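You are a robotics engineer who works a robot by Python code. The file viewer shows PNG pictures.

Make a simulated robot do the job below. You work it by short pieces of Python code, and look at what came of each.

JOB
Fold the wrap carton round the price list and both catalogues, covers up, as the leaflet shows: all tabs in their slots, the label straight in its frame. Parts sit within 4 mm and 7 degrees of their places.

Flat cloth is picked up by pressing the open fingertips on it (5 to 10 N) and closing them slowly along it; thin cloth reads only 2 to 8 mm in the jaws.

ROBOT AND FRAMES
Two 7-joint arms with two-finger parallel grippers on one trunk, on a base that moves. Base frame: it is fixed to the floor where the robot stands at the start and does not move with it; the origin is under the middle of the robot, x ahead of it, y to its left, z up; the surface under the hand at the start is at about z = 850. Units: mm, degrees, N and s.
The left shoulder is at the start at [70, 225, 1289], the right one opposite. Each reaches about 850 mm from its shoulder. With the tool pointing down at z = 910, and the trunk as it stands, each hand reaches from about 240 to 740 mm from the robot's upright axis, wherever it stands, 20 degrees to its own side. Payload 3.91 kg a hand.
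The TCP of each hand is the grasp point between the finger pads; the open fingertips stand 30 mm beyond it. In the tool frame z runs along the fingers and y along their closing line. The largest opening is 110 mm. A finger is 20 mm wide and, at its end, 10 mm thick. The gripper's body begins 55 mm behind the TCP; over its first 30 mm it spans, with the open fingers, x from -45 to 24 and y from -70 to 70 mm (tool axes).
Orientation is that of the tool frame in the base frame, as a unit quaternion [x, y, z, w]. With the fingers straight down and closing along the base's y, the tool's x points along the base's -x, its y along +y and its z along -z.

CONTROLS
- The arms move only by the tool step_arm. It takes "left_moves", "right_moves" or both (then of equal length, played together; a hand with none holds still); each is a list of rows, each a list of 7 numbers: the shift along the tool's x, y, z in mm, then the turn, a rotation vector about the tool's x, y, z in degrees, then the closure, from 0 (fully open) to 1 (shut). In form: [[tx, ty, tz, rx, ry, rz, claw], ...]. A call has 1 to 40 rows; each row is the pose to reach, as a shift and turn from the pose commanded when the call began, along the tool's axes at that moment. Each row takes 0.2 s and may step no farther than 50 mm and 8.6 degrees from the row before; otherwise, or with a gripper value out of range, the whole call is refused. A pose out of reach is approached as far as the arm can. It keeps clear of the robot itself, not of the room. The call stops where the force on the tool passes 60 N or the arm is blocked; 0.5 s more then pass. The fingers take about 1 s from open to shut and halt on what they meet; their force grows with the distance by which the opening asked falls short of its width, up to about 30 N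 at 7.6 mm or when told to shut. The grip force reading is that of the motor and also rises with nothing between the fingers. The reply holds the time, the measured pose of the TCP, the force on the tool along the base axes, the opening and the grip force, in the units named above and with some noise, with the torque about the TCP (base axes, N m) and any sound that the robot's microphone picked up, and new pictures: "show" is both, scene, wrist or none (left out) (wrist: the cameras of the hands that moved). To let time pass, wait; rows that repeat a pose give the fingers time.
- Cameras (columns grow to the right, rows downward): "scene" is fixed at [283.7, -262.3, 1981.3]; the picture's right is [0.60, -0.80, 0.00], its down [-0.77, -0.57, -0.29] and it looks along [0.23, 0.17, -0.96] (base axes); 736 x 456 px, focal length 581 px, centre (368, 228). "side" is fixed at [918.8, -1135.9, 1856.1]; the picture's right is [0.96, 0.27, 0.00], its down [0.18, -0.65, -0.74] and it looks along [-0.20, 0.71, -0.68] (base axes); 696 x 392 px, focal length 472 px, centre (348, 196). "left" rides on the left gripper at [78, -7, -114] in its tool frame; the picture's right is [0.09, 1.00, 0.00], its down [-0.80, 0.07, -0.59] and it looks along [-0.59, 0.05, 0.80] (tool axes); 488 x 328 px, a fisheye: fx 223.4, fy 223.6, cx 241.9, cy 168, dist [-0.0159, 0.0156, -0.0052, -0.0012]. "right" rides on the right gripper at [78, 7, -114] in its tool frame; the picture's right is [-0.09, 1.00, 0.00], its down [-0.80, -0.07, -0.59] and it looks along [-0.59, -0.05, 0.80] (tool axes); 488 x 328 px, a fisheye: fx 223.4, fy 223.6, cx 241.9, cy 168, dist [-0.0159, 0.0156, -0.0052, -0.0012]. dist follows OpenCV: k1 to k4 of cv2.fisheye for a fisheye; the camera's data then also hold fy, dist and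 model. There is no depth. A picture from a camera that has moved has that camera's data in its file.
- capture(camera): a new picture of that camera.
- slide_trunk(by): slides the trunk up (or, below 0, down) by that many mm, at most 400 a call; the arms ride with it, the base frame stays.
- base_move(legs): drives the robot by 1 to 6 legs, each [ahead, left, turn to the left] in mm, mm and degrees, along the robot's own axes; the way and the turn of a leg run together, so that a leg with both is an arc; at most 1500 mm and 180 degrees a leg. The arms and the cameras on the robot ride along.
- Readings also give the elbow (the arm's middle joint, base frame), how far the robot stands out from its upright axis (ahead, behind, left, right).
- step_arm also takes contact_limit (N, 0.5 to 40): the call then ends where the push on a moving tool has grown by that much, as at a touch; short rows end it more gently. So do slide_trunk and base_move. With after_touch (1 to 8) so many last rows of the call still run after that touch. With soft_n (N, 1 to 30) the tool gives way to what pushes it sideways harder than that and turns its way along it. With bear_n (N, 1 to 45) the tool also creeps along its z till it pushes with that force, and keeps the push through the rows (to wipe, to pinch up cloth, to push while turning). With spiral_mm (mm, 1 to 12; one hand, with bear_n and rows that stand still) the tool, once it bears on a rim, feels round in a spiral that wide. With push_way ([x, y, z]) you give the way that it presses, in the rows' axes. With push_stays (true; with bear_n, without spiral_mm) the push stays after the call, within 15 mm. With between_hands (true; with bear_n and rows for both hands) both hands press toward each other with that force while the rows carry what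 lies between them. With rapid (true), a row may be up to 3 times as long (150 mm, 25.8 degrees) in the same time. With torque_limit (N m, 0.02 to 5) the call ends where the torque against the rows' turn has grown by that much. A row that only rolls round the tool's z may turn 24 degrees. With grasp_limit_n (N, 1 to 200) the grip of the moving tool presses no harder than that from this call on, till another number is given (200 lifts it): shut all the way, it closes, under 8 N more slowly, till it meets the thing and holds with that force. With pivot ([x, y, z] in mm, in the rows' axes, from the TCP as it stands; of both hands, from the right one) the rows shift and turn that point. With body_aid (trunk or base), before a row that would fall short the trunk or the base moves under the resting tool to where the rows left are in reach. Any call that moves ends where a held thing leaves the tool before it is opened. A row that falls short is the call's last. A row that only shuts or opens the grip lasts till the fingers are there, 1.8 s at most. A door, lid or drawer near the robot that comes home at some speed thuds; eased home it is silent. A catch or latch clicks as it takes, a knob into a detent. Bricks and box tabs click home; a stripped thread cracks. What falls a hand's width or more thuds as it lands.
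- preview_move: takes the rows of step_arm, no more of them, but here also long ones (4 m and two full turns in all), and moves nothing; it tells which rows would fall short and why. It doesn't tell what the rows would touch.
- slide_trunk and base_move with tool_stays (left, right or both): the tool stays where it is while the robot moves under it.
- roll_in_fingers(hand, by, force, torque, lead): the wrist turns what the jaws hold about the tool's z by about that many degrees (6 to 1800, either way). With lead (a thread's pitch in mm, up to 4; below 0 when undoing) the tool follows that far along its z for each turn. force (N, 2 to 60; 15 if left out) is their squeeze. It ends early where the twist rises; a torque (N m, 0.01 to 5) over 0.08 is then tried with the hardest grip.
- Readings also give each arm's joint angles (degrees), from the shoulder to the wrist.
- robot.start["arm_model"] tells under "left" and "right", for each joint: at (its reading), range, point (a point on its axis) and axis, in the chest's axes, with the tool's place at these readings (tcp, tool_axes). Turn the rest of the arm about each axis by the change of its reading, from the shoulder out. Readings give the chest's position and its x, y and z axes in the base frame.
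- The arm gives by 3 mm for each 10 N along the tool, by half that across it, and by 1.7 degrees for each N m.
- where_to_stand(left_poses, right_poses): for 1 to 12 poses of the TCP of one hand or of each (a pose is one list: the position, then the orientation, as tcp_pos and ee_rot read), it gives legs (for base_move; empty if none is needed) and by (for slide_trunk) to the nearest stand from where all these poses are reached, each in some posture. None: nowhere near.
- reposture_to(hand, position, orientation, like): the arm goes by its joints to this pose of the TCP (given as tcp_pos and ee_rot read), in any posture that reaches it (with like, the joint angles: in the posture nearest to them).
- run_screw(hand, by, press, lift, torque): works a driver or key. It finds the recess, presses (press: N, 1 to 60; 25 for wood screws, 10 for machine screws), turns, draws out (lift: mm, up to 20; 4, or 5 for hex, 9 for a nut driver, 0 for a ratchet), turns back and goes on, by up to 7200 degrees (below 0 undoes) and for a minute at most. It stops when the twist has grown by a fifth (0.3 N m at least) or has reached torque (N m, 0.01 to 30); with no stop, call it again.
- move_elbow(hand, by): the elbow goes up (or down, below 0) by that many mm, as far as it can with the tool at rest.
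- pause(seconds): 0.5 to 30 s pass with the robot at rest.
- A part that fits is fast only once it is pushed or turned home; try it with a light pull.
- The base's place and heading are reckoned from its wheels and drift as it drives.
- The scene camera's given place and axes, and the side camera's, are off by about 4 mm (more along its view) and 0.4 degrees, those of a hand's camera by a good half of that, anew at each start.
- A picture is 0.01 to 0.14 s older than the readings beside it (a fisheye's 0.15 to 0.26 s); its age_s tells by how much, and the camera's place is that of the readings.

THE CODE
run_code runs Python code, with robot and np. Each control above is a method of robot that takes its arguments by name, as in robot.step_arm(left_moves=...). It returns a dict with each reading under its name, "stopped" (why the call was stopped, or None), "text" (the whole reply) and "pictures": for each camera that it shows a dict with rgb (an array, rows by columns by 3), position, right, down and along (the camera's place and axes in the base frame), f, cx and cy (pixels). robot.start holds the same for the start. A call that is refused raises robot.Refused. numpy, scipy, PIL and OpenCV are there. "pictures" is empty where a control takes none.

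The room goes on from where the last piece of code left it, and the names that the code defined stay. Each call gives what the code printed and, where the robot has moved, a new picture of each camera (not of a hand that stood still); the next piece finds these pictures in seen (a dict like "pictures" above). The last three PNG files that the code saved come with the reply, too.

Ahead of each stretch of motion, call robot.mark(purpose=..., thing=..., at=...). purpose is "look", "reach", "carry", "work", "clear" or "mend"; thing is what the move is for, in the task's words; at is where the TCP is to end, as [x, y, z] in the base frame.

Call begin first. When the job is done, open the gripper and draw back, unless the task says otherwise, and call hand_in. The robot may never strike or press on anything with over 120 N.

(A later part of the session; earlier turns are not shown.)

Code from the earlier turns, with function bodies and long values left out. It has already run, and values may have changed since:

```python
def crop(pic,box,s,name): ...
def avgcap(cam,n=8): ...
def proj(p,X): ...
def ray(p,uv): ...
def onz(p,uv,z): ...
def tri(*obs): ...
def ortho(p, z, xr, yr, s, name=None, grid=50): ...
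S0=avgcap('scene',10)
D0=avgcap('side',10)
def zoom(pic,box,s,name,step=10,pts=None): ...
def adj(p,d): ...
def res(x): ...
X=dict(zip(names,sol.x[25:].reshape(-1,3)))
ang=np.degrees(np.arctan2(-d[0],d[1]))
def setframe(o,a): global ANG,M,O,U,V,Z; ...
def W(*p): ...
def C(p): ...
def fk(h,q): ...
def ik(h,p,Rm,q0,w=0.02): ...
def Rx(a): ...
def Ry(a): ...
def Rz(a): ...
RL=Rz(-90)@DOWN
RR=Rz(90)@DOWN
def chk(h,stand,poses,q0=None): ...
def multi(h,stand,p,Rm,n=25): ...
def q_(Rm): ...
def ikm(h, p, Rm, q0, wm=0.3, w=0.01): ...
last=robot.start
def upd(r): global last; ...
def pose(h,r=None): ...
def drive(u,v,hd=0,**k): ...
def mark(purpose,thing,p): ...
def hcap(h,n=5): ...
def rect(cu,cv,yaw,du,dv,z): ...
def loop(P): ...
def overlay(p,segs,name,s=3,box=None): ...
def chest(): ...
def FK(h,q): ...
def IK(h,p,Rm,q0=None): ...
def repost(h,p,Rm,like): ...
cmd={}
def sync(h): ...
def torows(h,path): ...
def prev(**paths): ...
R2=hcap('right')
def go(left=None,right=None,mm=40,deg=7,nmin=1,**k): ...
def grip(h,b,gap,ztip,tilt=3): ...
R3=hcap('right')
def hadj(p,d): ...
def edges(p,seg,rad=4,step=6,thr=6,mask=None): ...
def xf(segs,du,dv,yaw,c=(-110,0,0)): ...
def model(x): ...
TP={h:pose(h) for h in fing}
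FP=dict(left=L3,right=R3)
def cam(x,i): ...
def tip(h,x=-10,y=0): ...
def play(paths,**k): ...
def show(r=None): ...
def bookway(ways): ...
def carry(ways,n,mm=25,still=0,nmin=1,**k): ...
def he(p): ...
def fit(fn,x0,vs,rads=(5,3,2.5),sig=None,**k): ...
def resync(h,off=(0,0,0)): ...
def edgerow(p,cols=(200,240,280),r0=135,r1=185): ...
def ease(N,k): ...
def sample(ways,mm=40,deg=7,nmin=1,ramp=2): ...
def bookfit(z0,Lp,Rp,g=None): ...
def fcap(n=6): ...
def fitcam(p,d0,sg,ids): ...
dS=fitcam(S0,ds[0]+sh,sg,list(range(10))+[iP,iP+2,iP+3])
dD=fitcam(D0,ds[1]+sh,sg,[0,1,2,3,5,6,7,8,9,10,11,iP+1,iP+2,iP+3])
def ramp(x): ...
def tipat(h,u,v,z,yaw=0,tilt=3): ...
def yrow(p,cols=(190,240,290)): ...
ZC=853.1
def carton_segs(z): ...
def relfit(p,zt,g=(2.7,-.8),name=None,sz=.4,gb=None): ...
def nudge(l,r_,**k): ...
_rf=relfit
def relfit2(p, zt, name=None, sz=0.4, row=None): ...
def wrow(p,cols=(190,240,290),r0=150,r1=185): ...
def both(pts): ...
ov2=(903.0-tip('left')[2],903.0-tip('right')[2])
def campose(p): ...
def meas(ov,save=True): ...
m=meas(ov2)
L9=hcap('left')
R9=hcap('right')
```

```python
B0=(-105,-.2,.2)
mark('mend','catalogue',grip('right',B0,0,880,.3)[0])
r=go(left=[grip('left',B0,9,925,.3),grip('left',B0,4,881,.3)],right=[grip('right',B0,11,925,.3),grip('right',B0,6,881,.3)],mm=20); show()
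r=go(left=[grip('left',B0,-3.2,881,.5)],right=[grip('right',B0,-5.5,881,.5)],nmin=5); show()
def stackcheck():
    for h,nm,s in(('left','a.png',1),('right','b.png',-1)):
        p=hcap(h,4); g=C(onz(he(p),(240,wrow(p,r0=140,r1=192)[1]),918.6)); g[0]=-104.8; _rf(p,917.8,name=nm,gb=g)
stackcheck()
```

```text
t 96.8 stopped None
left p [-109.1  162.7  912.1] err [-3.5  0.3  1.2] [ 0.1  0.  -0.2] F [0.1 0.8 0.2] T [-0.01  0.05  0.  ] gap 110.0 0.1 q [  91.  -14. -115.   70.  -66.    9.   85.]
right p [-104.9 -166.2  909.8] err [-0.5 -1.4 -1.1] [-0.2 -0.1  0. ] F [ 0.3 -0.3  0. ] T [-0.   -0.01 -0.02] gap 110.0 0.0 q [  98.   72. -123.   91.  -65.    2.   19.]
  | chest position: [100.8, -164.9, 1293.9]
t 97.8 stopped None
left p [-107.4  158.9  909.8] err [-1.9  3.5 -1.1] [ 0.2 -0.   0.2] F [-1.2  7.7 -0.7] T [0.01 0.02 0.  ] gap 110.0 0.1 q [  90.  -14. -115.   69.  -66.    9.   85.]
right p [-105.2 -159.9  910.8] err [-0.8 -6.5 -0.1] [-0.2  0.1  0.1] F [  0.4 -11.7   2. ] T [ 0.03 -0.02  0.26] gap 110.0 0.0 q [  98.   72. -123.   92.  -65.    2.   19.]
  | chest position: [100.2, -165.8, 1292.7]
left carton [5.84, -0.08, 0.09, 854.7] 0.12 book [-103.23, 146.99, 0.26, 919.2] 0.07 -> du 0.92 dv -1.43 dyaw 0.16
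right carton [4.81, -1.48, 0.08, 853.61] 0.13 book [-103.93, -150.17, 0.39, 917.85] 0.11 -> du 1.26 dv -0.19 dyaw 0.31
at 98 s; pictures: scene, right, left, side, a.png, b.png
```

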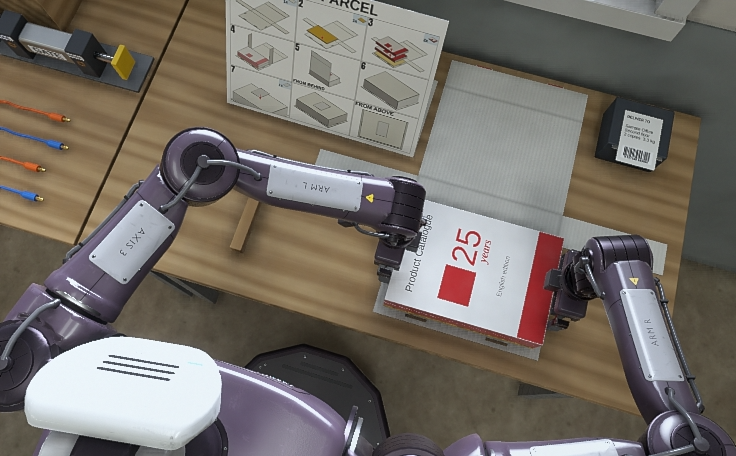

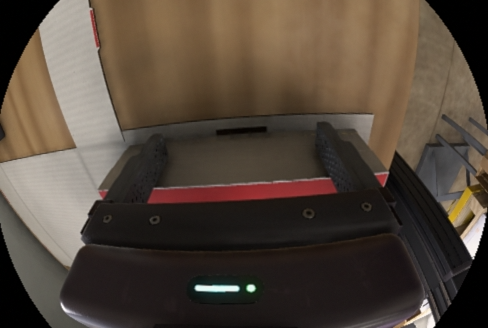

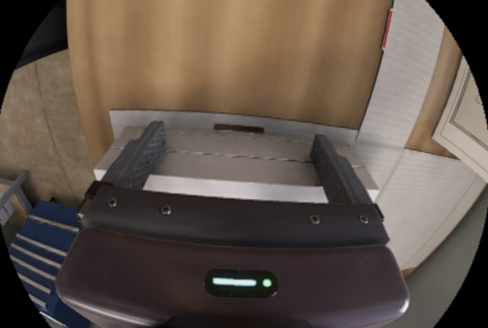

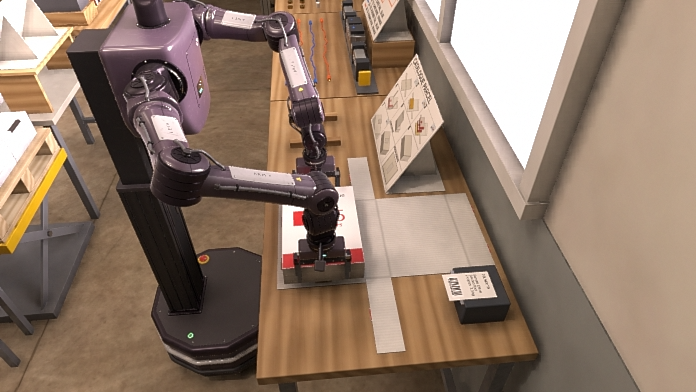

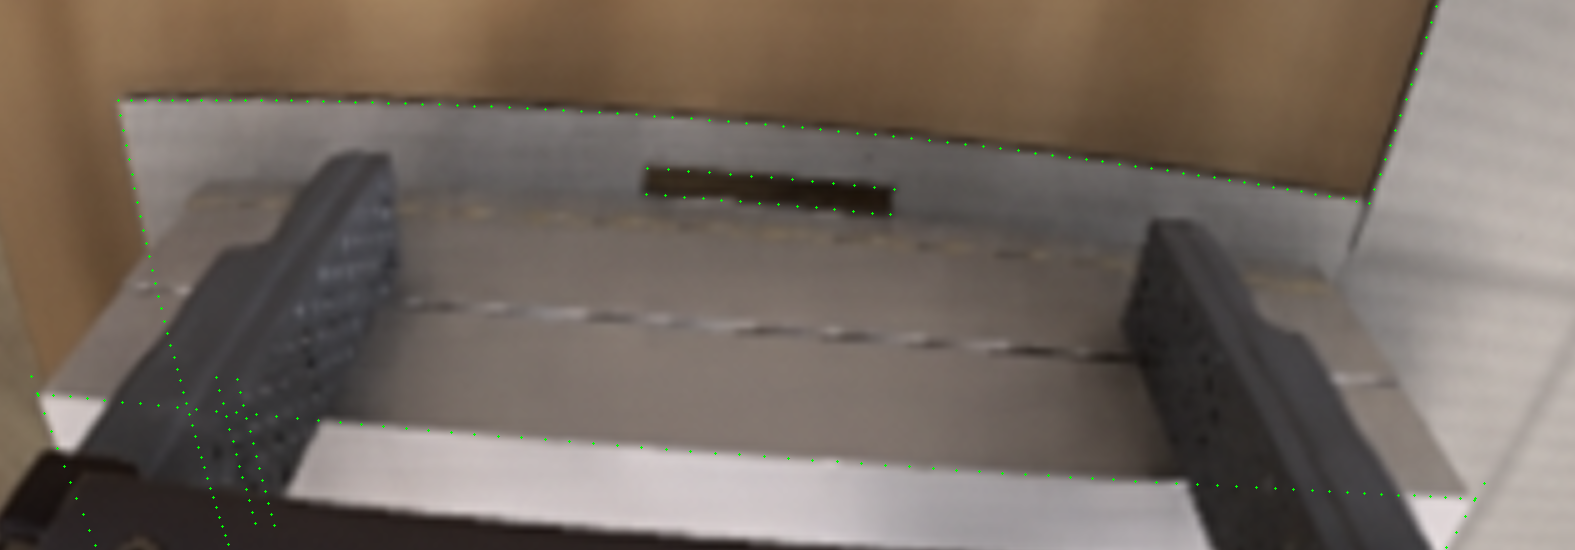

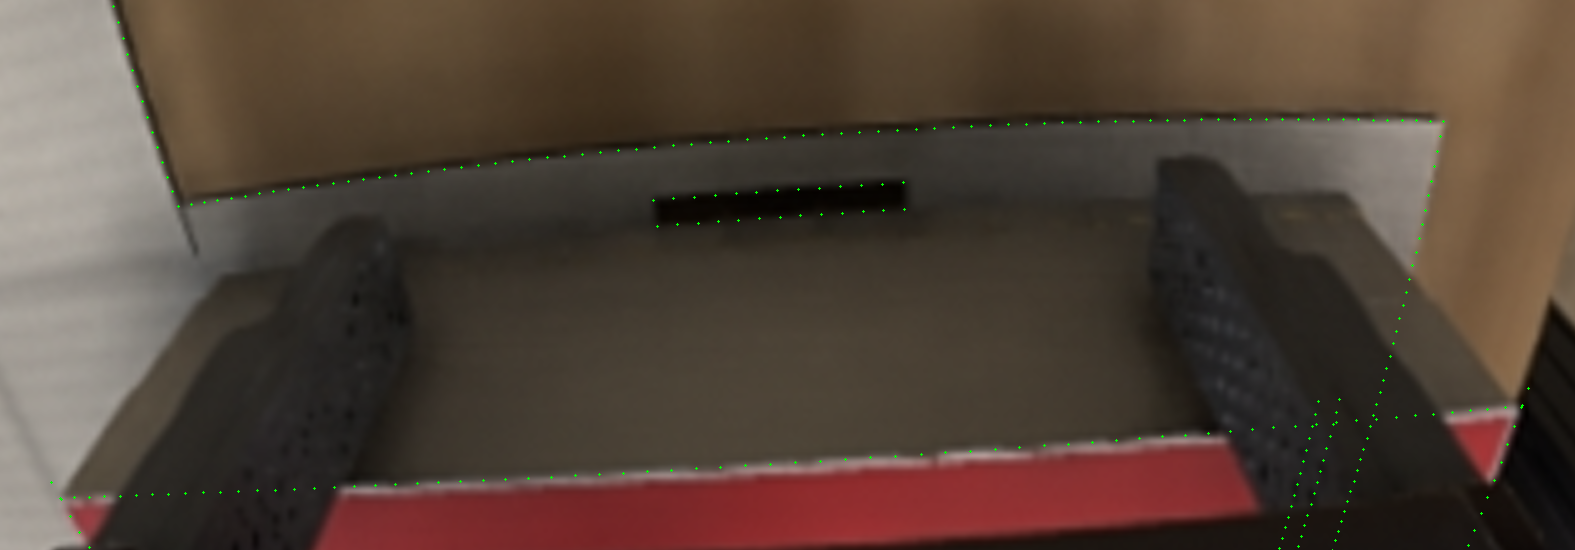

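```python
r=nudge([(0,8,0)],[(0,-1.2,0)],nmin=4); show(); stackcheck()
mark('clear','catalogue',(-95,-190,985))
r=nudge([(0,2,0),(10,22,70)],[(0,-10,0),(10,-30,70)],mm=14); show()
L9=hcap('left');R9=hcap('right')
for p,nm in((L9,'a.png'),(R9,'b.png')):
    s=1 if p is L9 else -1
    _rf(p,917.8,name=nm,gb=np.array([-104.5,148.5*s-.5,0]))
```

```text
t 99.0 stopped None
left p [-107.3  164.6  912.2] err [-1.8  1.3  1.3] [-0.2  0.1 -0.1] F [ 0.  -0.9  0.1] T [ 0.01 -0.04 -0.01] gap 110.0 0.1 q [  91.  -12. -115.   71.  -65.    8.   85.]
right p [-105.  -158.1  909.5] err [-0.5 -3.4 -1.4] [-0.2  0.1  0.1] F [ 0.6 -6.5  0.3] T [-0.06 -0.06  0.17] gap 110.0 0.1 q [  98.   72. -123.   92.  -65.    2.   20.]
  | chest position: [100.4, -166.3, 1292.6]
left carton [4.48, 1.53, 0.12, 854.79] 0.14 book [-104.16, 150.01, 0.28, 919.28] 0.08 -> du 1.35 dv -0.01 dyaw 0.16
right carton [3.5, -1.07, -0.03, 852.93] 0.1 book [-105.37, -148.53, 0.23, 917.17] 0.09 -> du 1.13 dv 1.03 dyaw 0.25
t 101.1 stopped None
left p [-97.9 186.1 979.9] err [-2.4  0.7 -1. ] [-0.3 -0.1 -0.1] F [0.2 0.9 0.5] T [-0.04  0.05 -0.01] gap 110.0 0.1 q [  99.   -7. -110.   79.  -70.   13.   86.]
right p [ -94.3 -186.1  980.4] err [ 0.1 -1.5 -0.5] [ 0.2 -0.1 -0.1] F [0.7 0.1 0.3] T [ 0.03 -0.01 -0.03] gap 110.0 0.1 q [ 108.   75. -121.   90.  -76.    5.   15.]
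  | chest position: [100.1, -164.9, 1294.1]
left carton [4.8, 1.74, 0.09, 854.58] 0.15 book [-104.5, 150.59, 0.22, 919.28] 0.13 -> du 0.69 dv 0.35 dyaw 0.13
right carton [4.33, -2.74, -0.05, 854.2] 0.12 book [-105.3, -150.92, 0.23, 918.9] 0.14 -> du 0.37 dv 0.32 dyaw 0.28
at 101 s; pictures: scene, right, left, side, a.png, b.png
```

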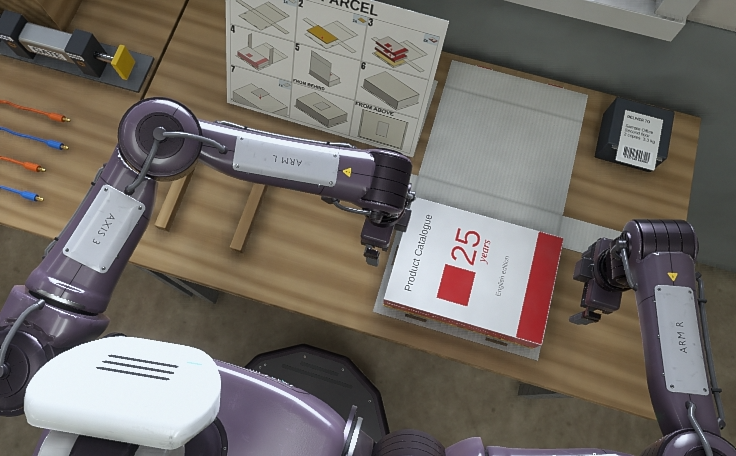

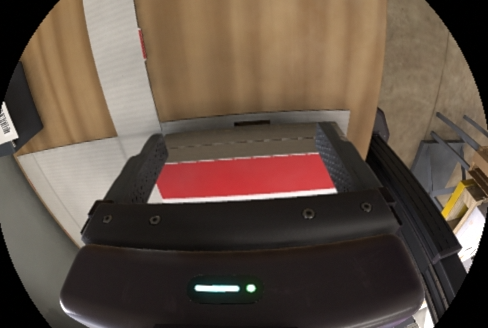

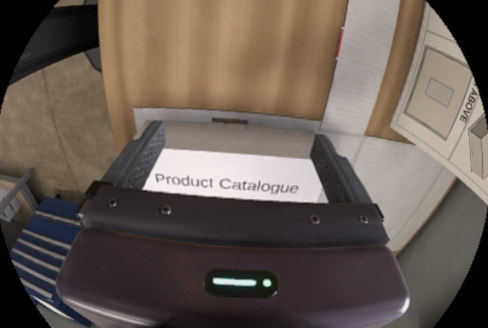

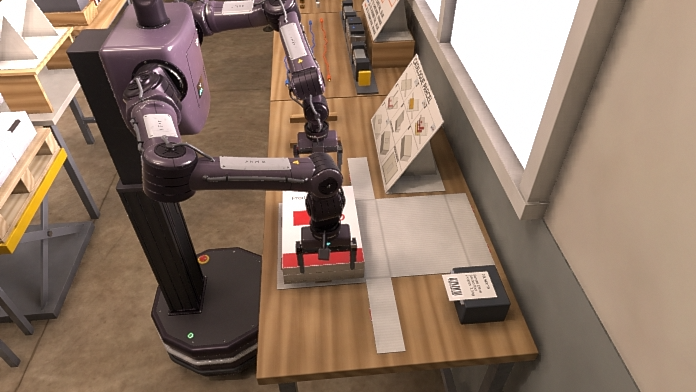

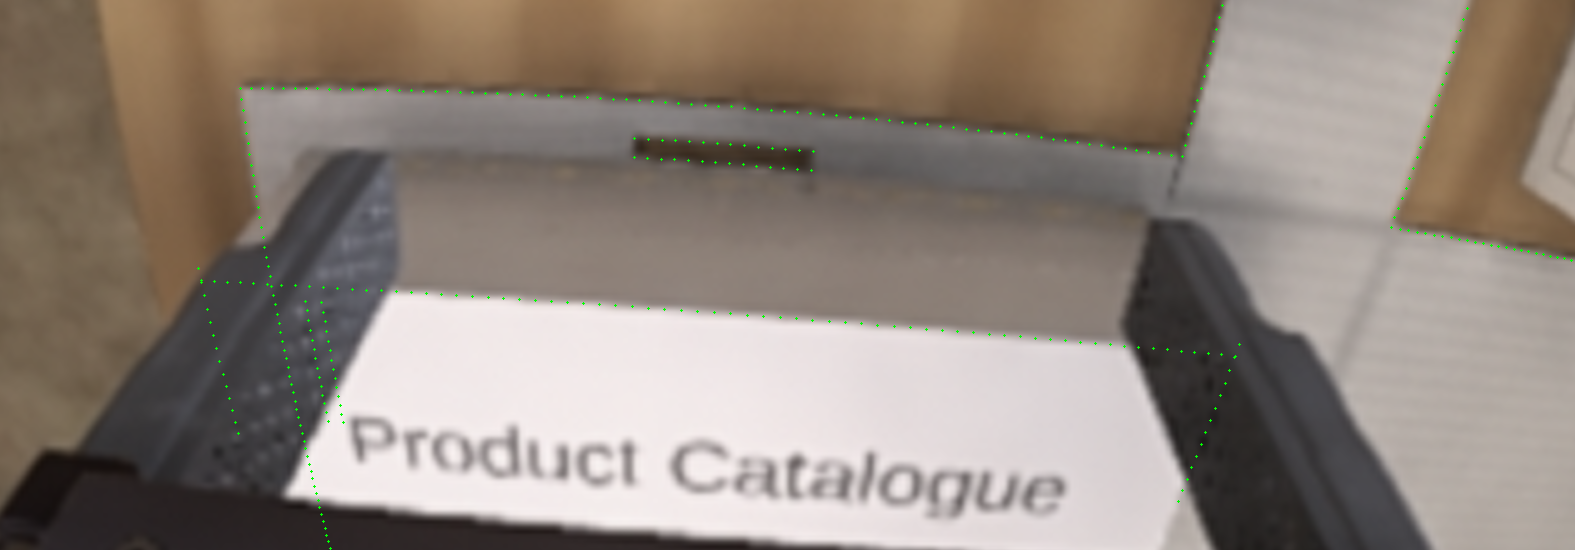

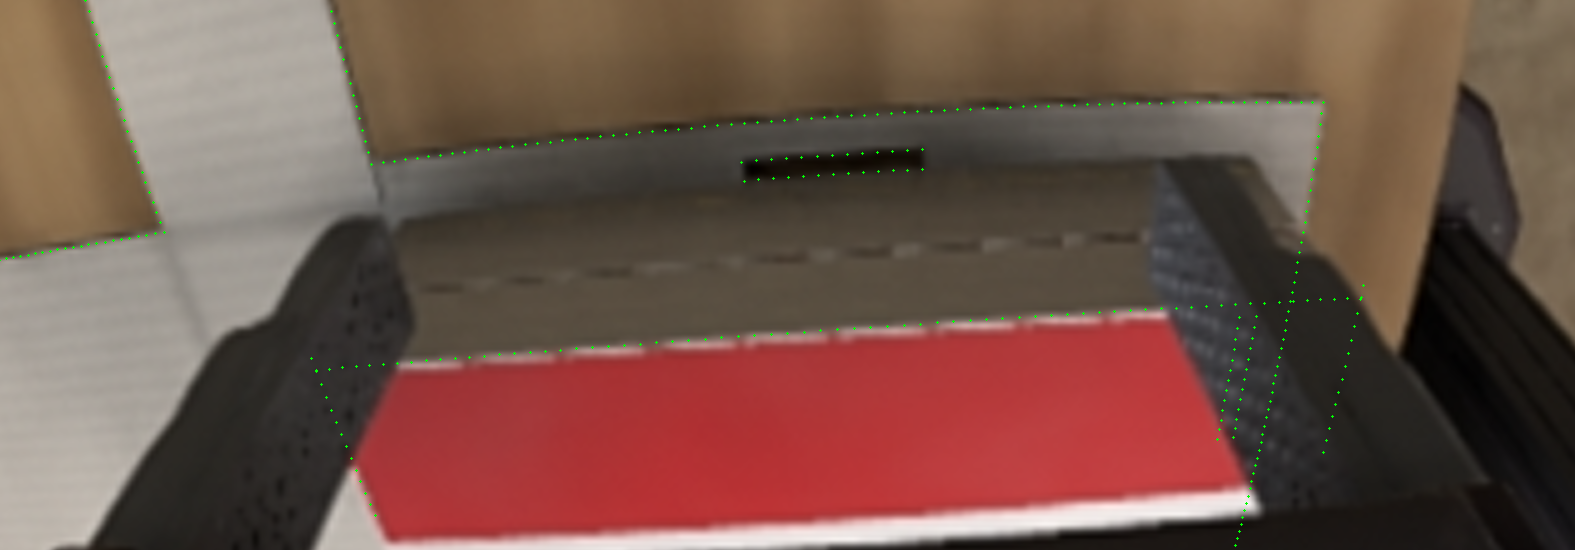

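```python
# put the frame on the carton as now measured
setframe(W(4.3,-.5,0),ANG+.05)
for h in cmd: cmd[h]=(Rz(-.05)@(cmd[h][0]-[4.3,-.5,0]),Rz(-.05)@cmd[h][1])
TP={h:(Rz(-.05)@(TP[h][0]-[4.3,-.5,0]),Rz(-.05)@TP[h][1]) for h in TP}
HZ=851.6
def wing(h,a,b=0,r=205,tilt=0,dz=0,x=0):
    """a: flap angle, b: back wall angle; the tool's point (x,0,28.5) lies on the flap's middle line at radius r"""
    s=1 if h=='left' else -1; Rb=Ry(-b)
    p=np.array([33.8,s*(151+r*np.cos(np.radians(a))),r*np.sin(np.radians(a))+dz])
    Rm=Rb@(Rx(-tilt)@RL if s>0 else Rx(tilt)@RR)
    return Rb@p+[0,0,HZ]-Rm@np.array([x,0,28.5]),Rm
for ur,tz in((-540,1290),(-490,1290),(-490,1340),(-540,1240)):
    print(ur,tz); q=np.array([110,40,-125,90,-60,15,40.])
    for a,b,t in[(0,0,0),(45,0,5),(90,0,10),(115,0,15),(90,20,10),(90,40,10),(90,60,10),(90,70,10),(90,82,10)]:
        p,Rm=wing('left',a,b,195,t); q,e,m=ikm('left',p-[ur,0,tz],Rm,q); print('  ',a,b,p,q.round(0),round(e,1),round(m),fk('left',q)[2][3]+[ur,0,tz])
zoom(R3,(0,180,110,310),9,'a.png',step=0); zoom(R2,(0,120,140,300),7,'b.png',step=0)
```

```text
-540 1290
   0 0 [ 33.8 346.  880.1] [  89.   36. -124.   58.  -59.   17.   28.] 0.0 23 [-221.6  386.7 1275.4]
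   45 0 [  33.8  291.4 1017.9] [ 110.   37. -128.   73.  -66.   26.   36.] 0.0 18 [-236.6  393.9 1362.5]
   90 0 [  33.8  155.9 1074.7] [ 115.   26. -125.   78.  -63.   33.   54.] 0.0 21 [-220.1  342.9 1398.7]
   115 0 [  33.8   76.  1055.9] [ 110.   20. -120.   76.  -58.   31.   61.] 0.0 26 [-201.   313.7 1377.9]
   90 20 [ -44.5  155.9 1072.8] [ 121.   47. -122.  116.  -56.    0.   66.] 0.0 25 [-283.6  433.5 1392.8]
   90 40 [-117.5  155.9 1044.2] [ 59.  65. -66. 139. -67. -44.  54.] 0.1 5 [-348.9  489.8 1223.4]
   90 60 [-176.3  155.9  992.4] [  38.   66. -111.  142.   68.  -44.  -57.] 0.1 2 [-395.2  492.  1177.1]
   90 70 [-198.1  155.9  959.7] [ -6.  60. -77. 134.  66. -19. -68.] 0.0 10 [-485.8  475.5 1124.3]
   90 82 [-216.2  155.9  916.1] [-23.  49. -62. 119.  62.   5. -68.] 0.0 22 [-548.1  440.2 1093.5]
-490 1290
   0 0 [ 33.8 346.  880.1] [  92.   45. -124.   75.  -59.    9.   32.] 0.0 23 [-202.4  427.5 1286.9]
   45 0 [  33.8  291.4 1017.9] [ 114.   46. -128.   89.  -66.   21.   41.] 0.0 18 [-218.7  430.1 1367.6]
   90 0 [  33.8  155.9 1074.7] [ 119.   33. -124.   93.  -62.   28.   60.] 0.0 22 [-192.4  376.9 1406.2]
   115 0 [  33.8   76.  1055.9] [ 112.   27. -119.   91.  -56.   26.   68.] 0.0 28 [-167.   345.8 1387.4]
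   90 20 [ -44.5  155.9 1072.8] [ 117.   54. -115.  127.  -62.   -4.   70.] 0.0 17 [-251.   456.7 1371.5]
   90 40 [-117.5  155.9 1044.2] [ 26.  55. -34. 143. -83. -51.  52.] 21.5 1 [-328.8  464.9 1136.4]
   90 60 [-176.3  155.9  992.4] [  78.   40. -130.  143.  -83. -105.  111.] 12.7 1 [-194.4  407.7 1227.1]
   90 70 [-198.1  155.9  959.7] [  82.   28. -146.  139.  -58. -114.  102.] 22.0 1 [-159.4  356.  1236.5]
   90 82 [-216.2  155.9  916.1] [  76.   21. -146.  128.  -53. -114.  100.] 83.8 1 [-151.6  320.5 1208.4]
-490 1340
   0 0 [ 33.8 346.  880.1] [  85.   42. -124.   69.  -53.    9.   31.] 0.0 23 [-192.6  413.6 1308.5]
   45 0 [  33.8  291.4 1017.9] [ 105.   46. -125.   86.  -63.   16.   40.] 0.0 21 [-209.5  429.8 1387.3]
   90 0 [  33.8  155.9 1074.7] [ 111.   34. -122.   92.  -61.   22.   58.] 0.0 23 [-180.3  380.3 1421.6]
   115 0 [  33.8   76.  1055.9] [ 105.   27. -117.   89.  -56.   20.   65.] 0.0 28 [-156.4  346.2 1401.5]
   90 20 [ -44.5  155.9 1072.8] [ 104.   55. -111.  125.  -61.  -13.   65.] 0.0 19 [-240.9  459.7 1380.3]
   90 40 [-117.5  155.9 1044.2] [-20.  30.  -2. 143. -57. -64.  -7.] 2.2 1 [-492.5  375.4 1088.9]
   90 60 [-176.3  155.9  992.4] [-29.  57. -54. 138.  53. -24. -70.] 0.1 6 [-498.9  468.5 1180.1]
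   90 70 [-198.1  155.9  959.7] [-25.  54. -65. 126.  62.  -6. -69.] 0.0 18 [-498.5  457.3 1164.2]
   90 82 [-216.2  155.9  916.1] [-32.  43. -59. 109.  61.  16. -66.] 0.0 23 [-537.8  415.6 1137.1]
-540 1240
   0 0 [ 33.8 346.  880.1] [  96.   38. -126.   64.  -63.   18.   29.] 0.0 21 [-228.6  397.  1257.5]
   45 0 [  33.8  291.4 1017.9] [ 117.   36. -131.   74.  -69.   31.   36.] 0.0 15 [-244.9  390.1 1342.3]
   90 0 [  33.8  155.9 1074.7] [ 122.   25. -127.   78.  -65.   39.   54.] 0.0 19 [-231.6  336.  1378.3]
   115 0 [  33.8   76.  1055.9] [ 116.   20. -121.   77.  -60.   37.   62.] 0.0 24 [-211.8  310.5 1358.7]
   90 20 [ -44.5  155.9 1072.8] [ 129.   46. -122.  117.  -59.    8.   68.] 0.0 25 [-298.4  431.1 1370.3]
   90 40 [-117.5  155.9 1044.2] [ 99.  65. -95. 142. -68. -31.  69.] 0.1 2 [-329.9  487.8 1261. ]
   90 60 [-176.3  155.9  992.4] [ 105.   23. -141.  143.  -83.  -85.  131.] 28.7 1 [-198.7  329.7 1297.7]
   90 70 [-198.1  155.9  959.7] [  87.   37. -138.  143.  -73. -110.  107.] 0.1 1 [-227.5  394.2 1214.6]
   90 82 [-216.2  155.9  916.1] [  86.   24. -146.  134.  -55. -114.  101.] 49.8 1 [-198.7  339.3 1205.8]
at 101 s; pictures: a.png, b.png
```

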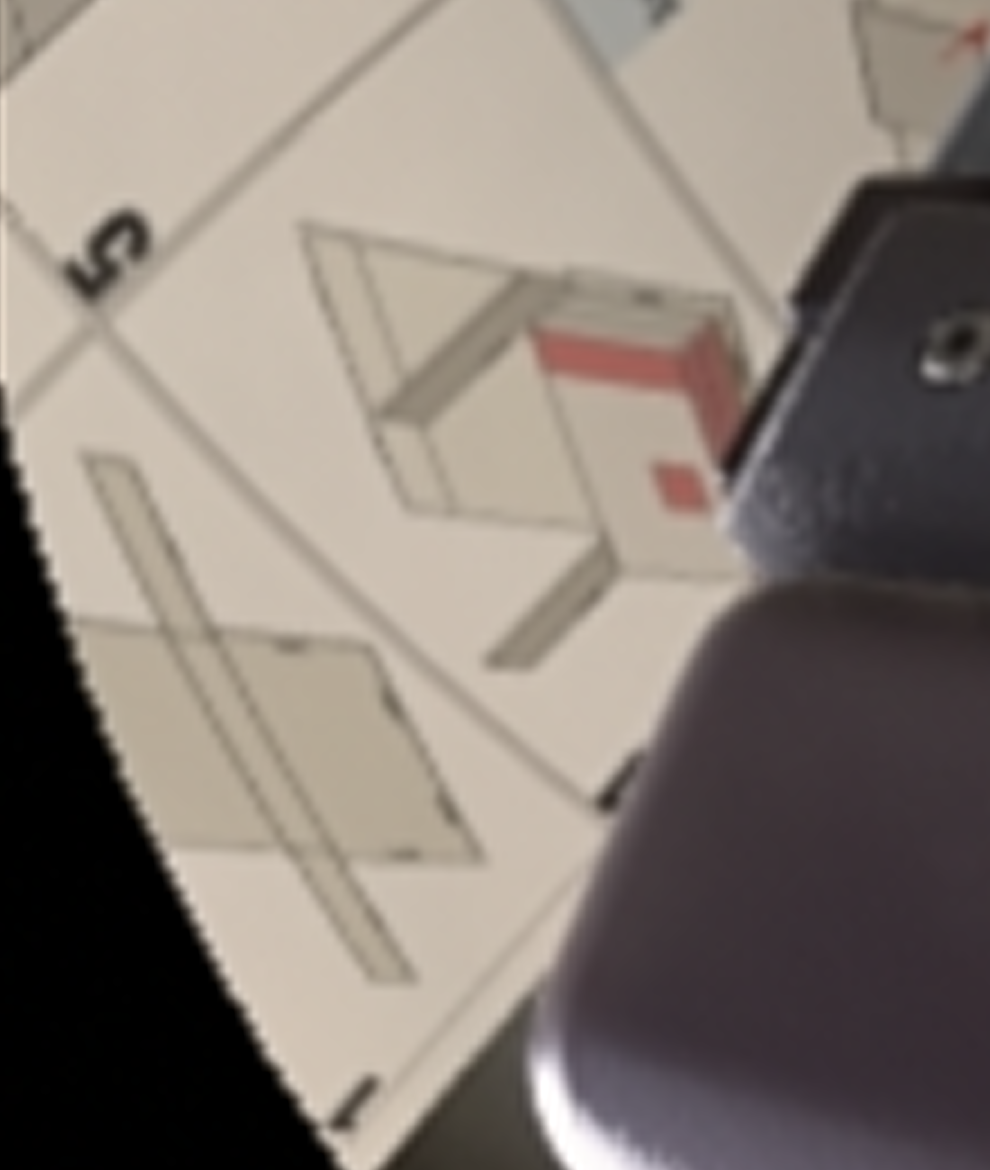

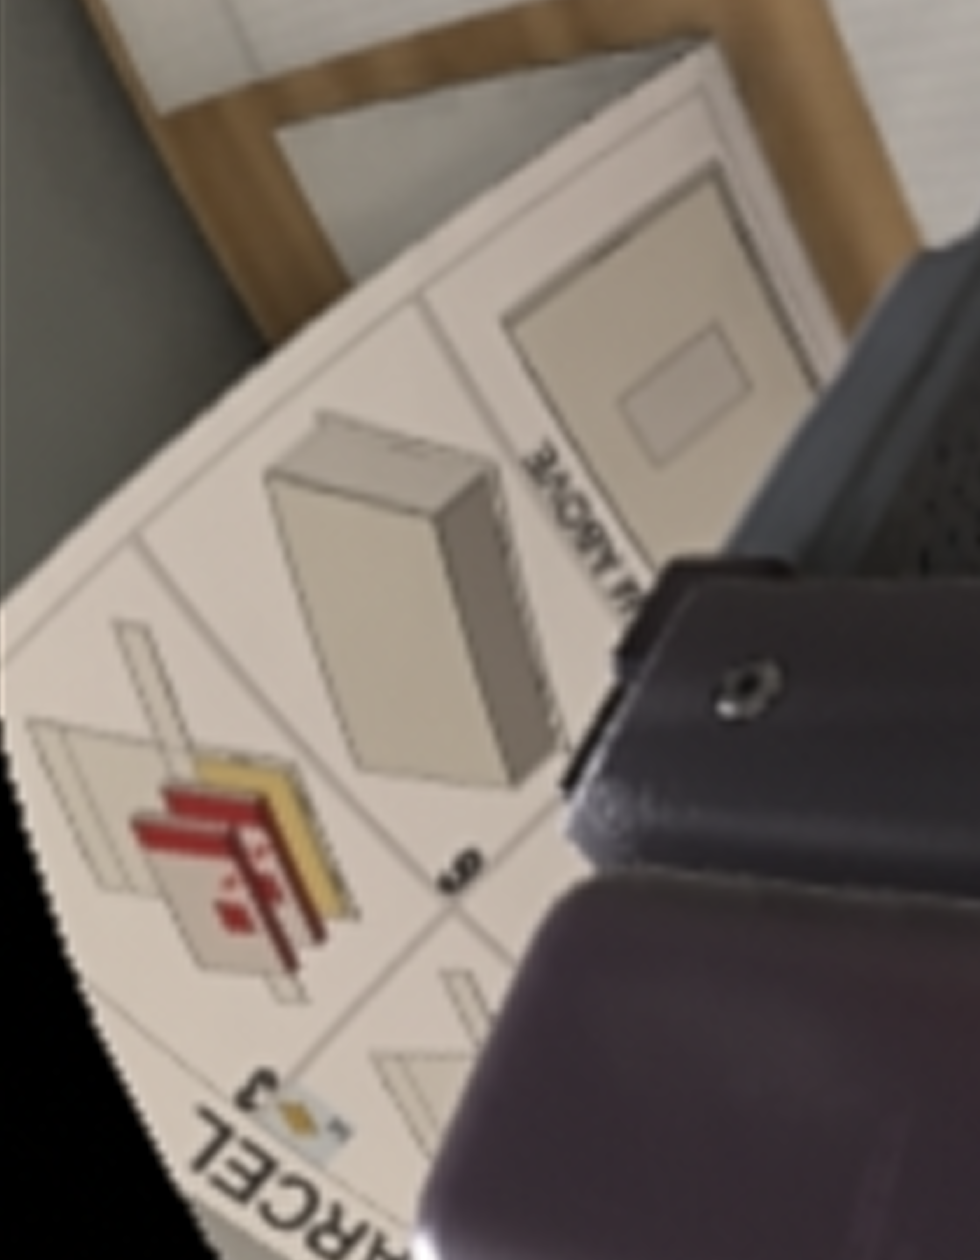

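```python
mark('reach','wrap carton side flaps',(34,-352,880))
r=drive(-548,0,tool_stays='both'); show(); print(r['robot x, y, heading'],chest()[0])
L9=hcap('left');R9=hcap('right')
for p,nm in((L9,'a.png'),(R9,'b.png')):
    s=1 if p is L9 else -1
    _rf(p,917.8,g=(-2,0),name=nm,gb=np.array([-109,148.5*s,0]))
```

```text
t 107.1 stopped None
left p [-101.5  189.   981.5] err [-1.8  3.1  0.6] [-0.2  0.  -0.3] F [ 0.5 -0.1 -1. ] T [ 0.01 -0.01 -0.01] gap 110.0 0.1 q [ 107.   43. -120.  110.  -68.    5.   65.]
right p [ -99.8 -183.3  980.8] err [-0.9  0.7 -0.1] [0.1 0.1 0.2] F [-0.2  0.2  1. ] T [0.04 0.02 0.  ] gap 110.0 0.2 q [ 101.   44. -113.  109.  -73.    3.   64.]
  | chest position: [200.3, -430.4, 1291.6]
[195.4, -428.9, 20.8] [-540.2   -1.7 1291.6]
left carton [0.55, -4.24, -0.04, 855.5] 0.15 book [-108.36, 144.62, 0.12, 920.21] 0.12 -> du 1.09 dv 0.36 dyaw 0.16
right carton [-1.82, -5.05, -0.14, 852.62] 0.13 book [-108.95, -151.12, -0.1, 917.32] 0.16 -> du 2.87 dv 2.43 dyaw 0.04
at 107 s; pictures: scene, side, a.png, b.png
```

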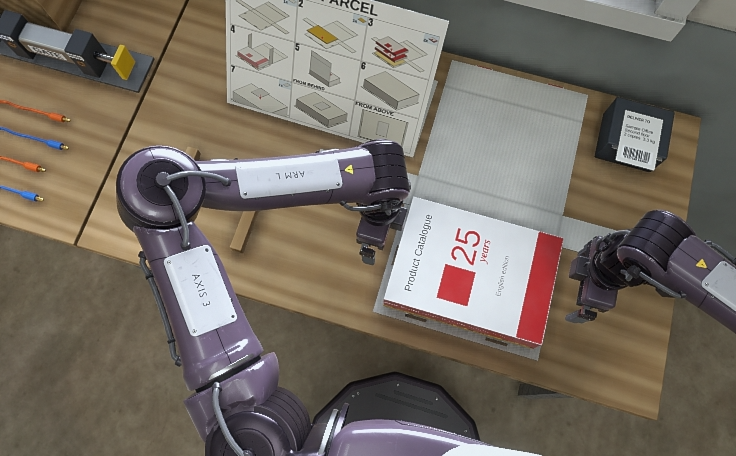

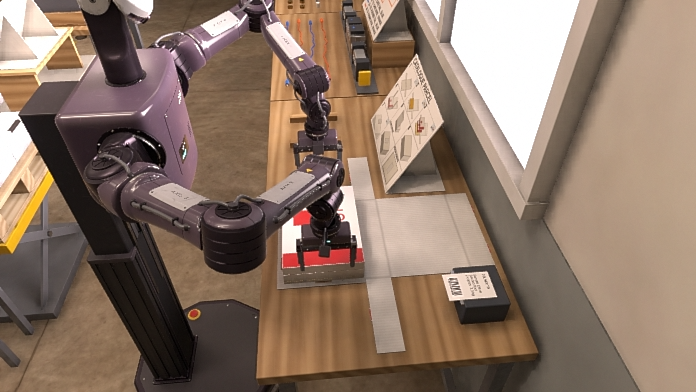

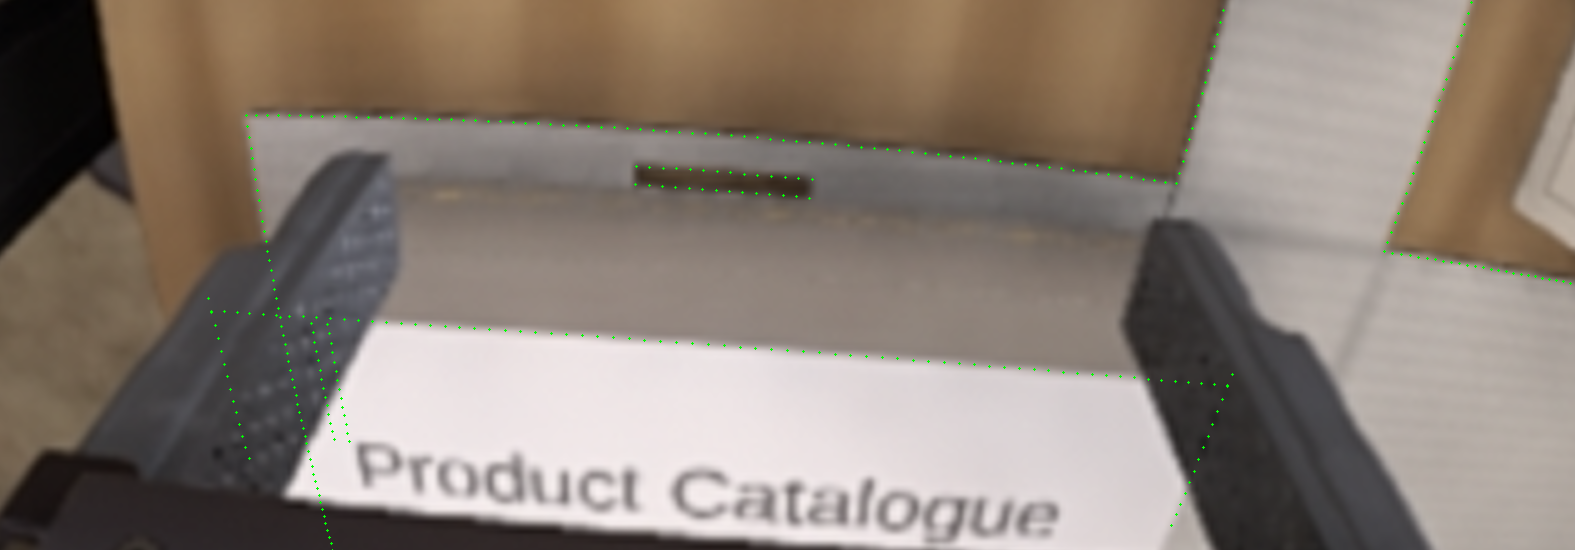

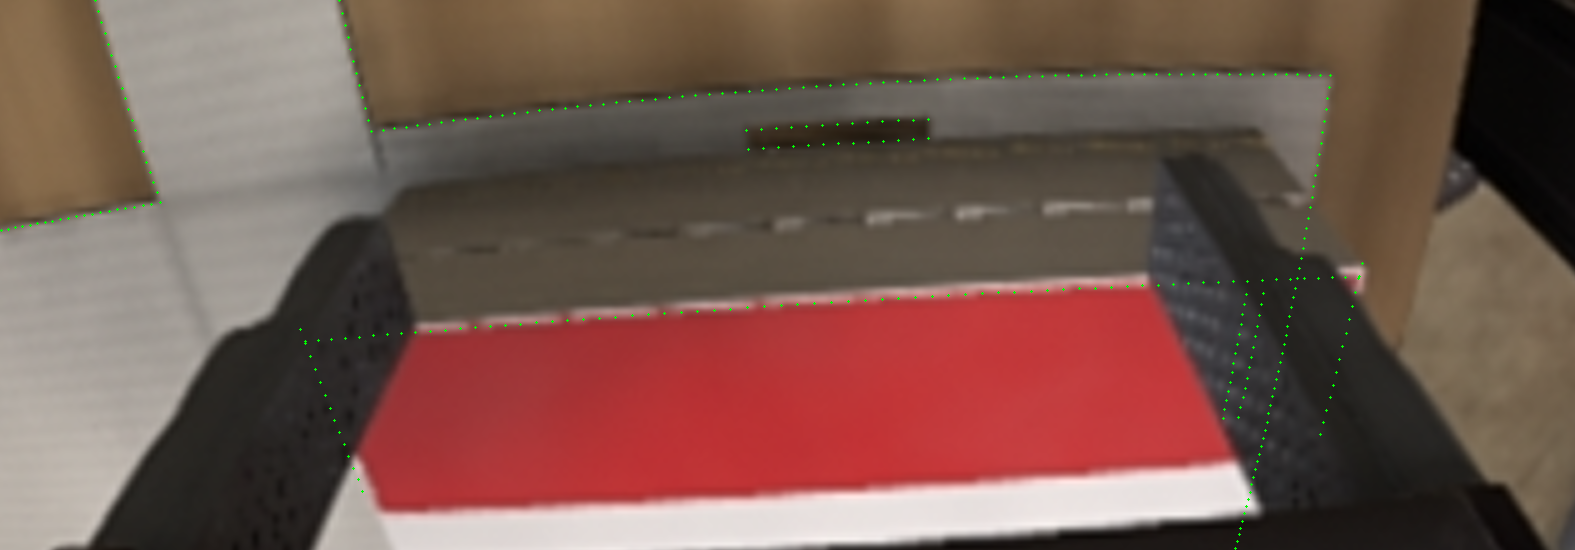

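```python
Oold=np.r_[((X['iLB']+X['iRB'])/2)[:2],0]; Mold=Rz(ang)
FIX={}
for k,p,d in(('scene',S0,dS),('side',D0,dD)):
    a=adj(p,d); FIX[k]=dict(position=(a['position']-Oold)@Mold-[2.66,-.77,0],**{n:a[n]@Mold for n in('right','down','along')})
def fixed(p,k):
    q=dict(p); q['position']=W(FIX[k]['position'])
    for n in('right','down','along'): q[n]=M@FIX[k][n]
    return q
def fcap(n=5): return fixed(avgcap('scene',n),'scene'),fixed(avgcap('side',n),'side')
def shiftframe(du,dv,da):
    global TP
    setframe(W(du,dv,0),ANG+da)
    for h in cmd: cmd[h]=(Rz(-da)@(cmd[h][0]-[du,dv,0]),Rz(-da)@cmd[h][1])
    TP={h:(Rz(-da)@(TP[h][0]-[du,dv,0]),Rz(-da)@TP[h][1]) for h in TP}
shiftframe(-.6,-4.8,-.12)
def cl(mm): return 1-mm/110
for h in cmd: resync(h,(0,0,-.5))
mark('reach','wrap carton side flaps',wing('right',0,0,208)[0])
r=go(**{h:[(*wing(h,0,0,170,dz=70),cl(100)),(*wing(h,0,0,208,dz=14),cl(84))] for h in cmd},mm=35); show()
L9=hcap('left');R9=hcap('right')
WO={}
for p,nm,ids in((L9,'a.png',[7,8,9]),(R9,'b.png',[1,2,3])):
    s=1 if p is L9 else -1; cf=lambda x:xf(carton_segs(x[3]),x[0],x[1],x[2],(34,350*s,0))
    x,e,n=fit(cf,[0,0,0,ZC+.8],[(he(p),ids)],rads=(6,3,1.5),sig=[10,10,1,1],step=2); print(x,e,n,campose(p)[0]); WO[p['hand']]=x; overlay(he(p),cf(x),nm,5,(85,80,400,210))
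```

```text
t 110.9 stopped None
left p [ 32.5 357.7 891.3] err [-1.3 -1.3 -2.8] [-0.2 -0.1 -0.4] F [ 0.3 -0.2  0. ] T [ 0.03  0.01 -0.01] gap 83.1 0.1 q [  91.   38. -123.   61.  -60.   16.   26.]
right p [  35.4 -359.2  892.2] err [ 1.6 -0.2 -1.9] [-0.   0.3  0.2] F [ 0.1 -0.8 -0.4] T [-0.01 -0.03 -0.03] gap 83.0 0.0 q [  90.   39. -123.   60.  -61.   16.   25.]
  | chest position: [200.1, -429.6, 1293.4]
[ -0.4   1.7   0.1 854.2] 0.0954694510499406 107 [ 33.6 357.2 888.5]
[  1.7  -1.5  -0.1 854.4] 0.10201757977807212 106 [  34.8 -360.1  893.4]
at 111 s; pictures: scene, right, left, side, a.png, b.png
```

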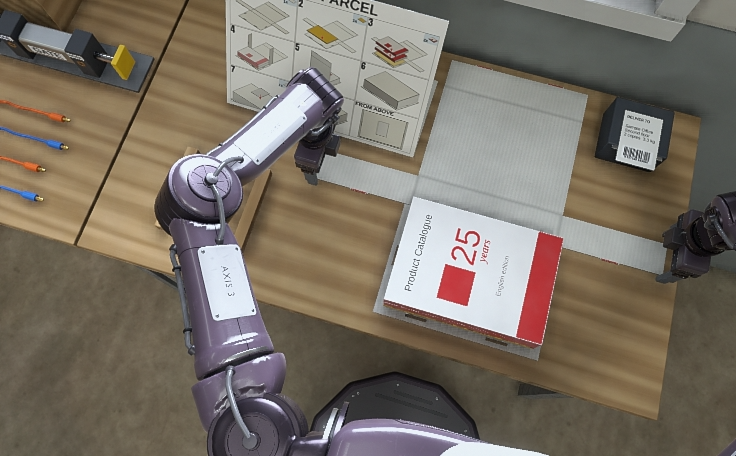

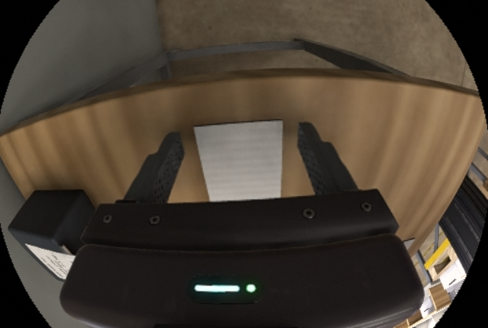

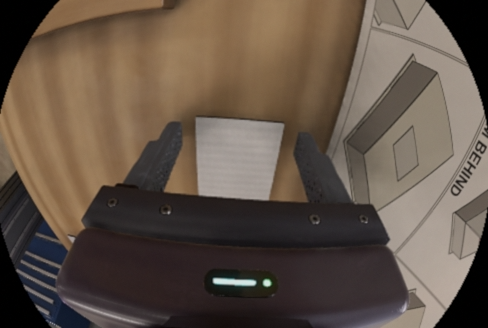

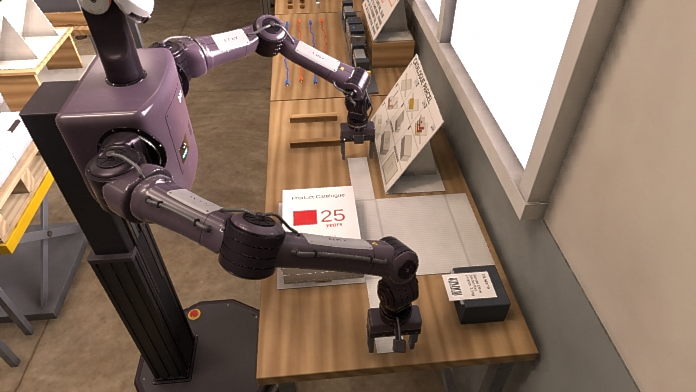

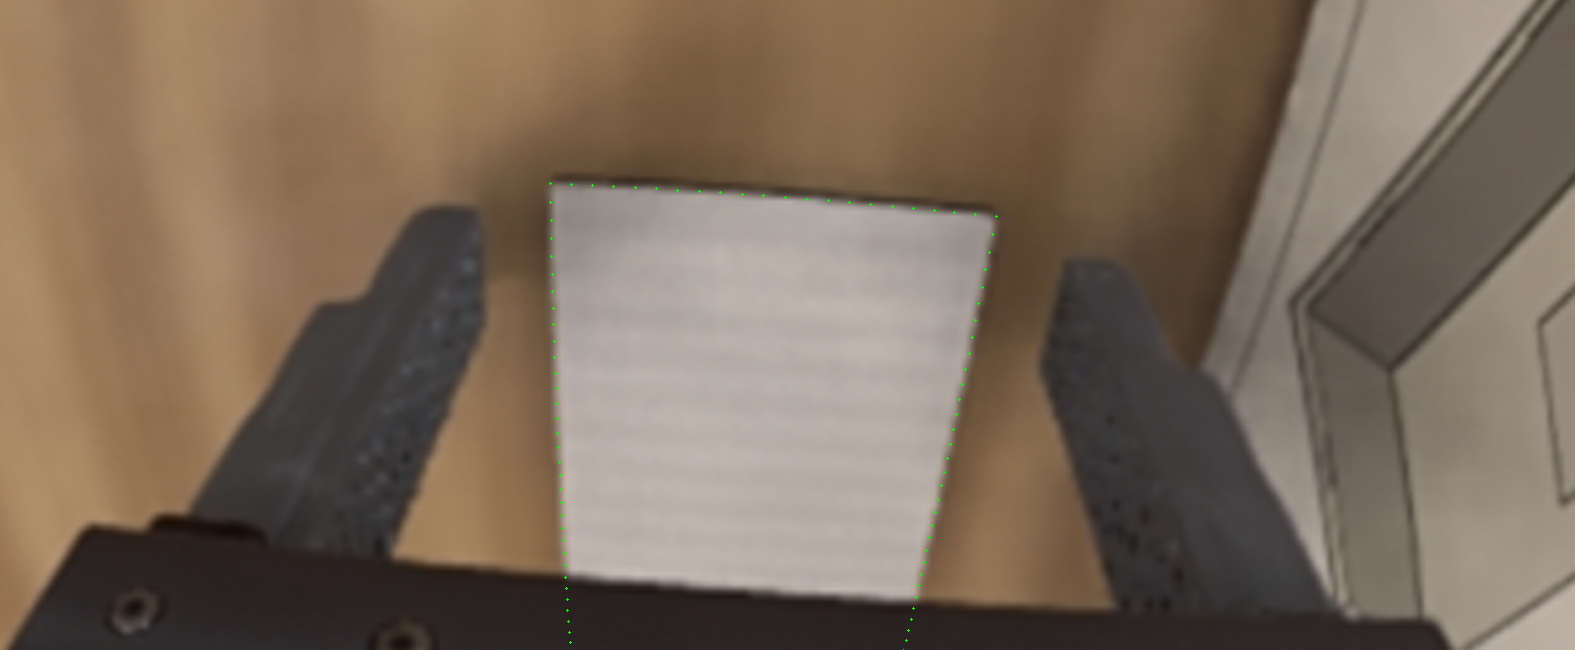

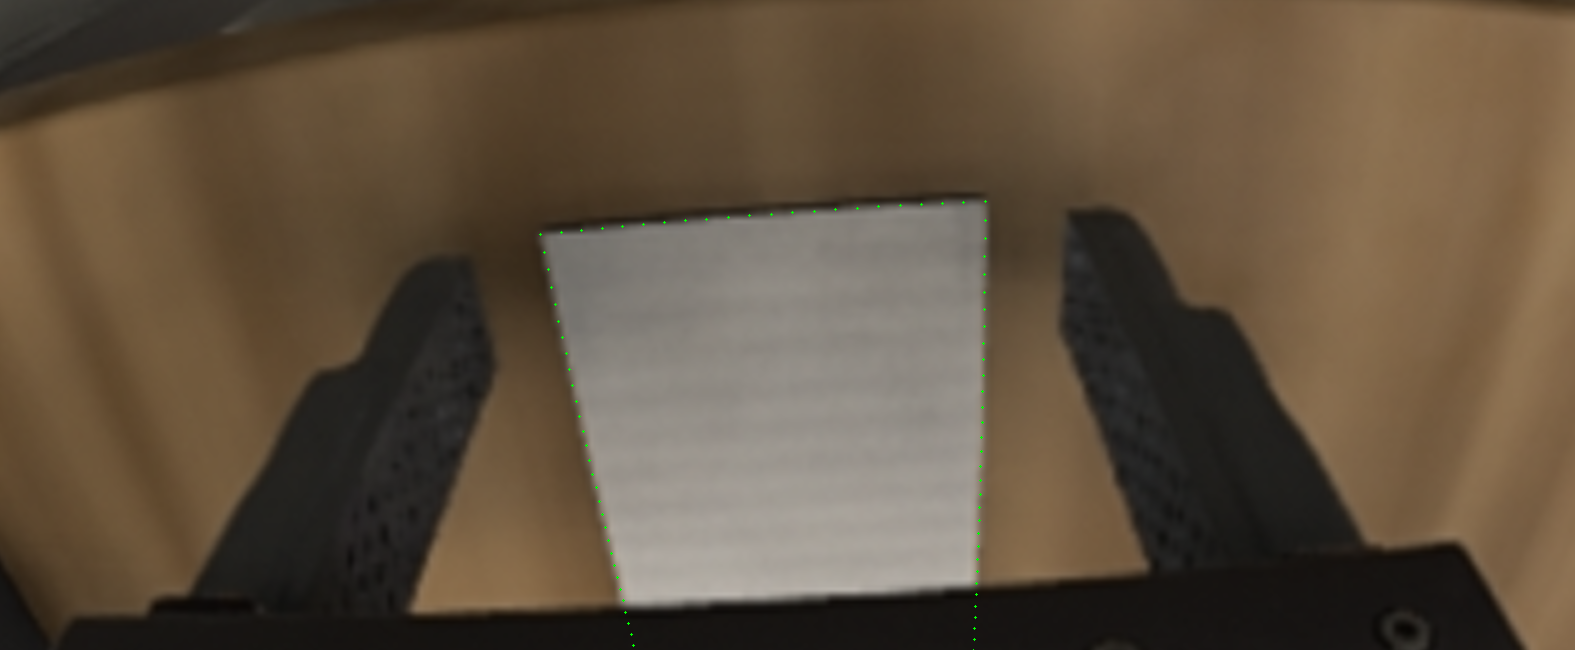

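```python
r=go(left=[(*wing('left',0,0,206,dz=1.2),cl(78))],right=[(*wing('right',0,0,205,dz=.4),cl(78))],mm=5,nmin=4); show()
for i in range(3):
    need={h:[(cmd[h][0]-[0,0,1.2],cmd[h][1])] for h in cmd if last[h+'_force'][2]<1.3}
    if not need: break
    r=go(**need); show()
r=play({h:[(*cmd[h],cl(60))]*2 for h in cmd},grasp_limit_n=7); show()
```

```text
t 112.7 stopped None
left p [ 33.8 354.5 879.2] err [ 0.  -2.5 -2.1] [-0.2  0.  -0.4] F [-0.5 -0.6  2.3] T [-0.03  0.01  0.04] gap 77.0 0.0 q [  89.   37. -123.   59.  -60.   16.   26.]
right p [  34.9 -356.1  880. ] err [ 1.1 -0.1 -0.5] [0.  0.  0.3] F [ 1.3 -1.1  3.1] T [-0.    0.05  0.  ] gap 76.5 0.1 q [  89.   38. -123.   58.  -60.   16.   25.]
  | chest position: [200.1, -428.6, 1292.8]
t 114.3 stopped None
left p [ 33.2 355.  880. ] err [-0.6 -2.  -1.3] [-0.1  0.2 -0.4] F [-3.2 -1.1  3.3] T [-0.   -0.06  0.02] gap 65.3 8.1 q [  89.   37. -123.   59.  -60.   16.   26.]
right p [  34.6 -355.6  880. ] err [ 0.8  0.4 -0.5] [ 0.2 -0.   0.3] F [-0.3  1.5  2.4] T [ 0.04  0.01 -0.02] gap 65.4 7.7 q [  89.   38. -123.   58.  -60.   16.   25.]
  | chest position: [198.9, -428.5, 1292.0]
at 114 s; pictures: scene, right, left, side
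```

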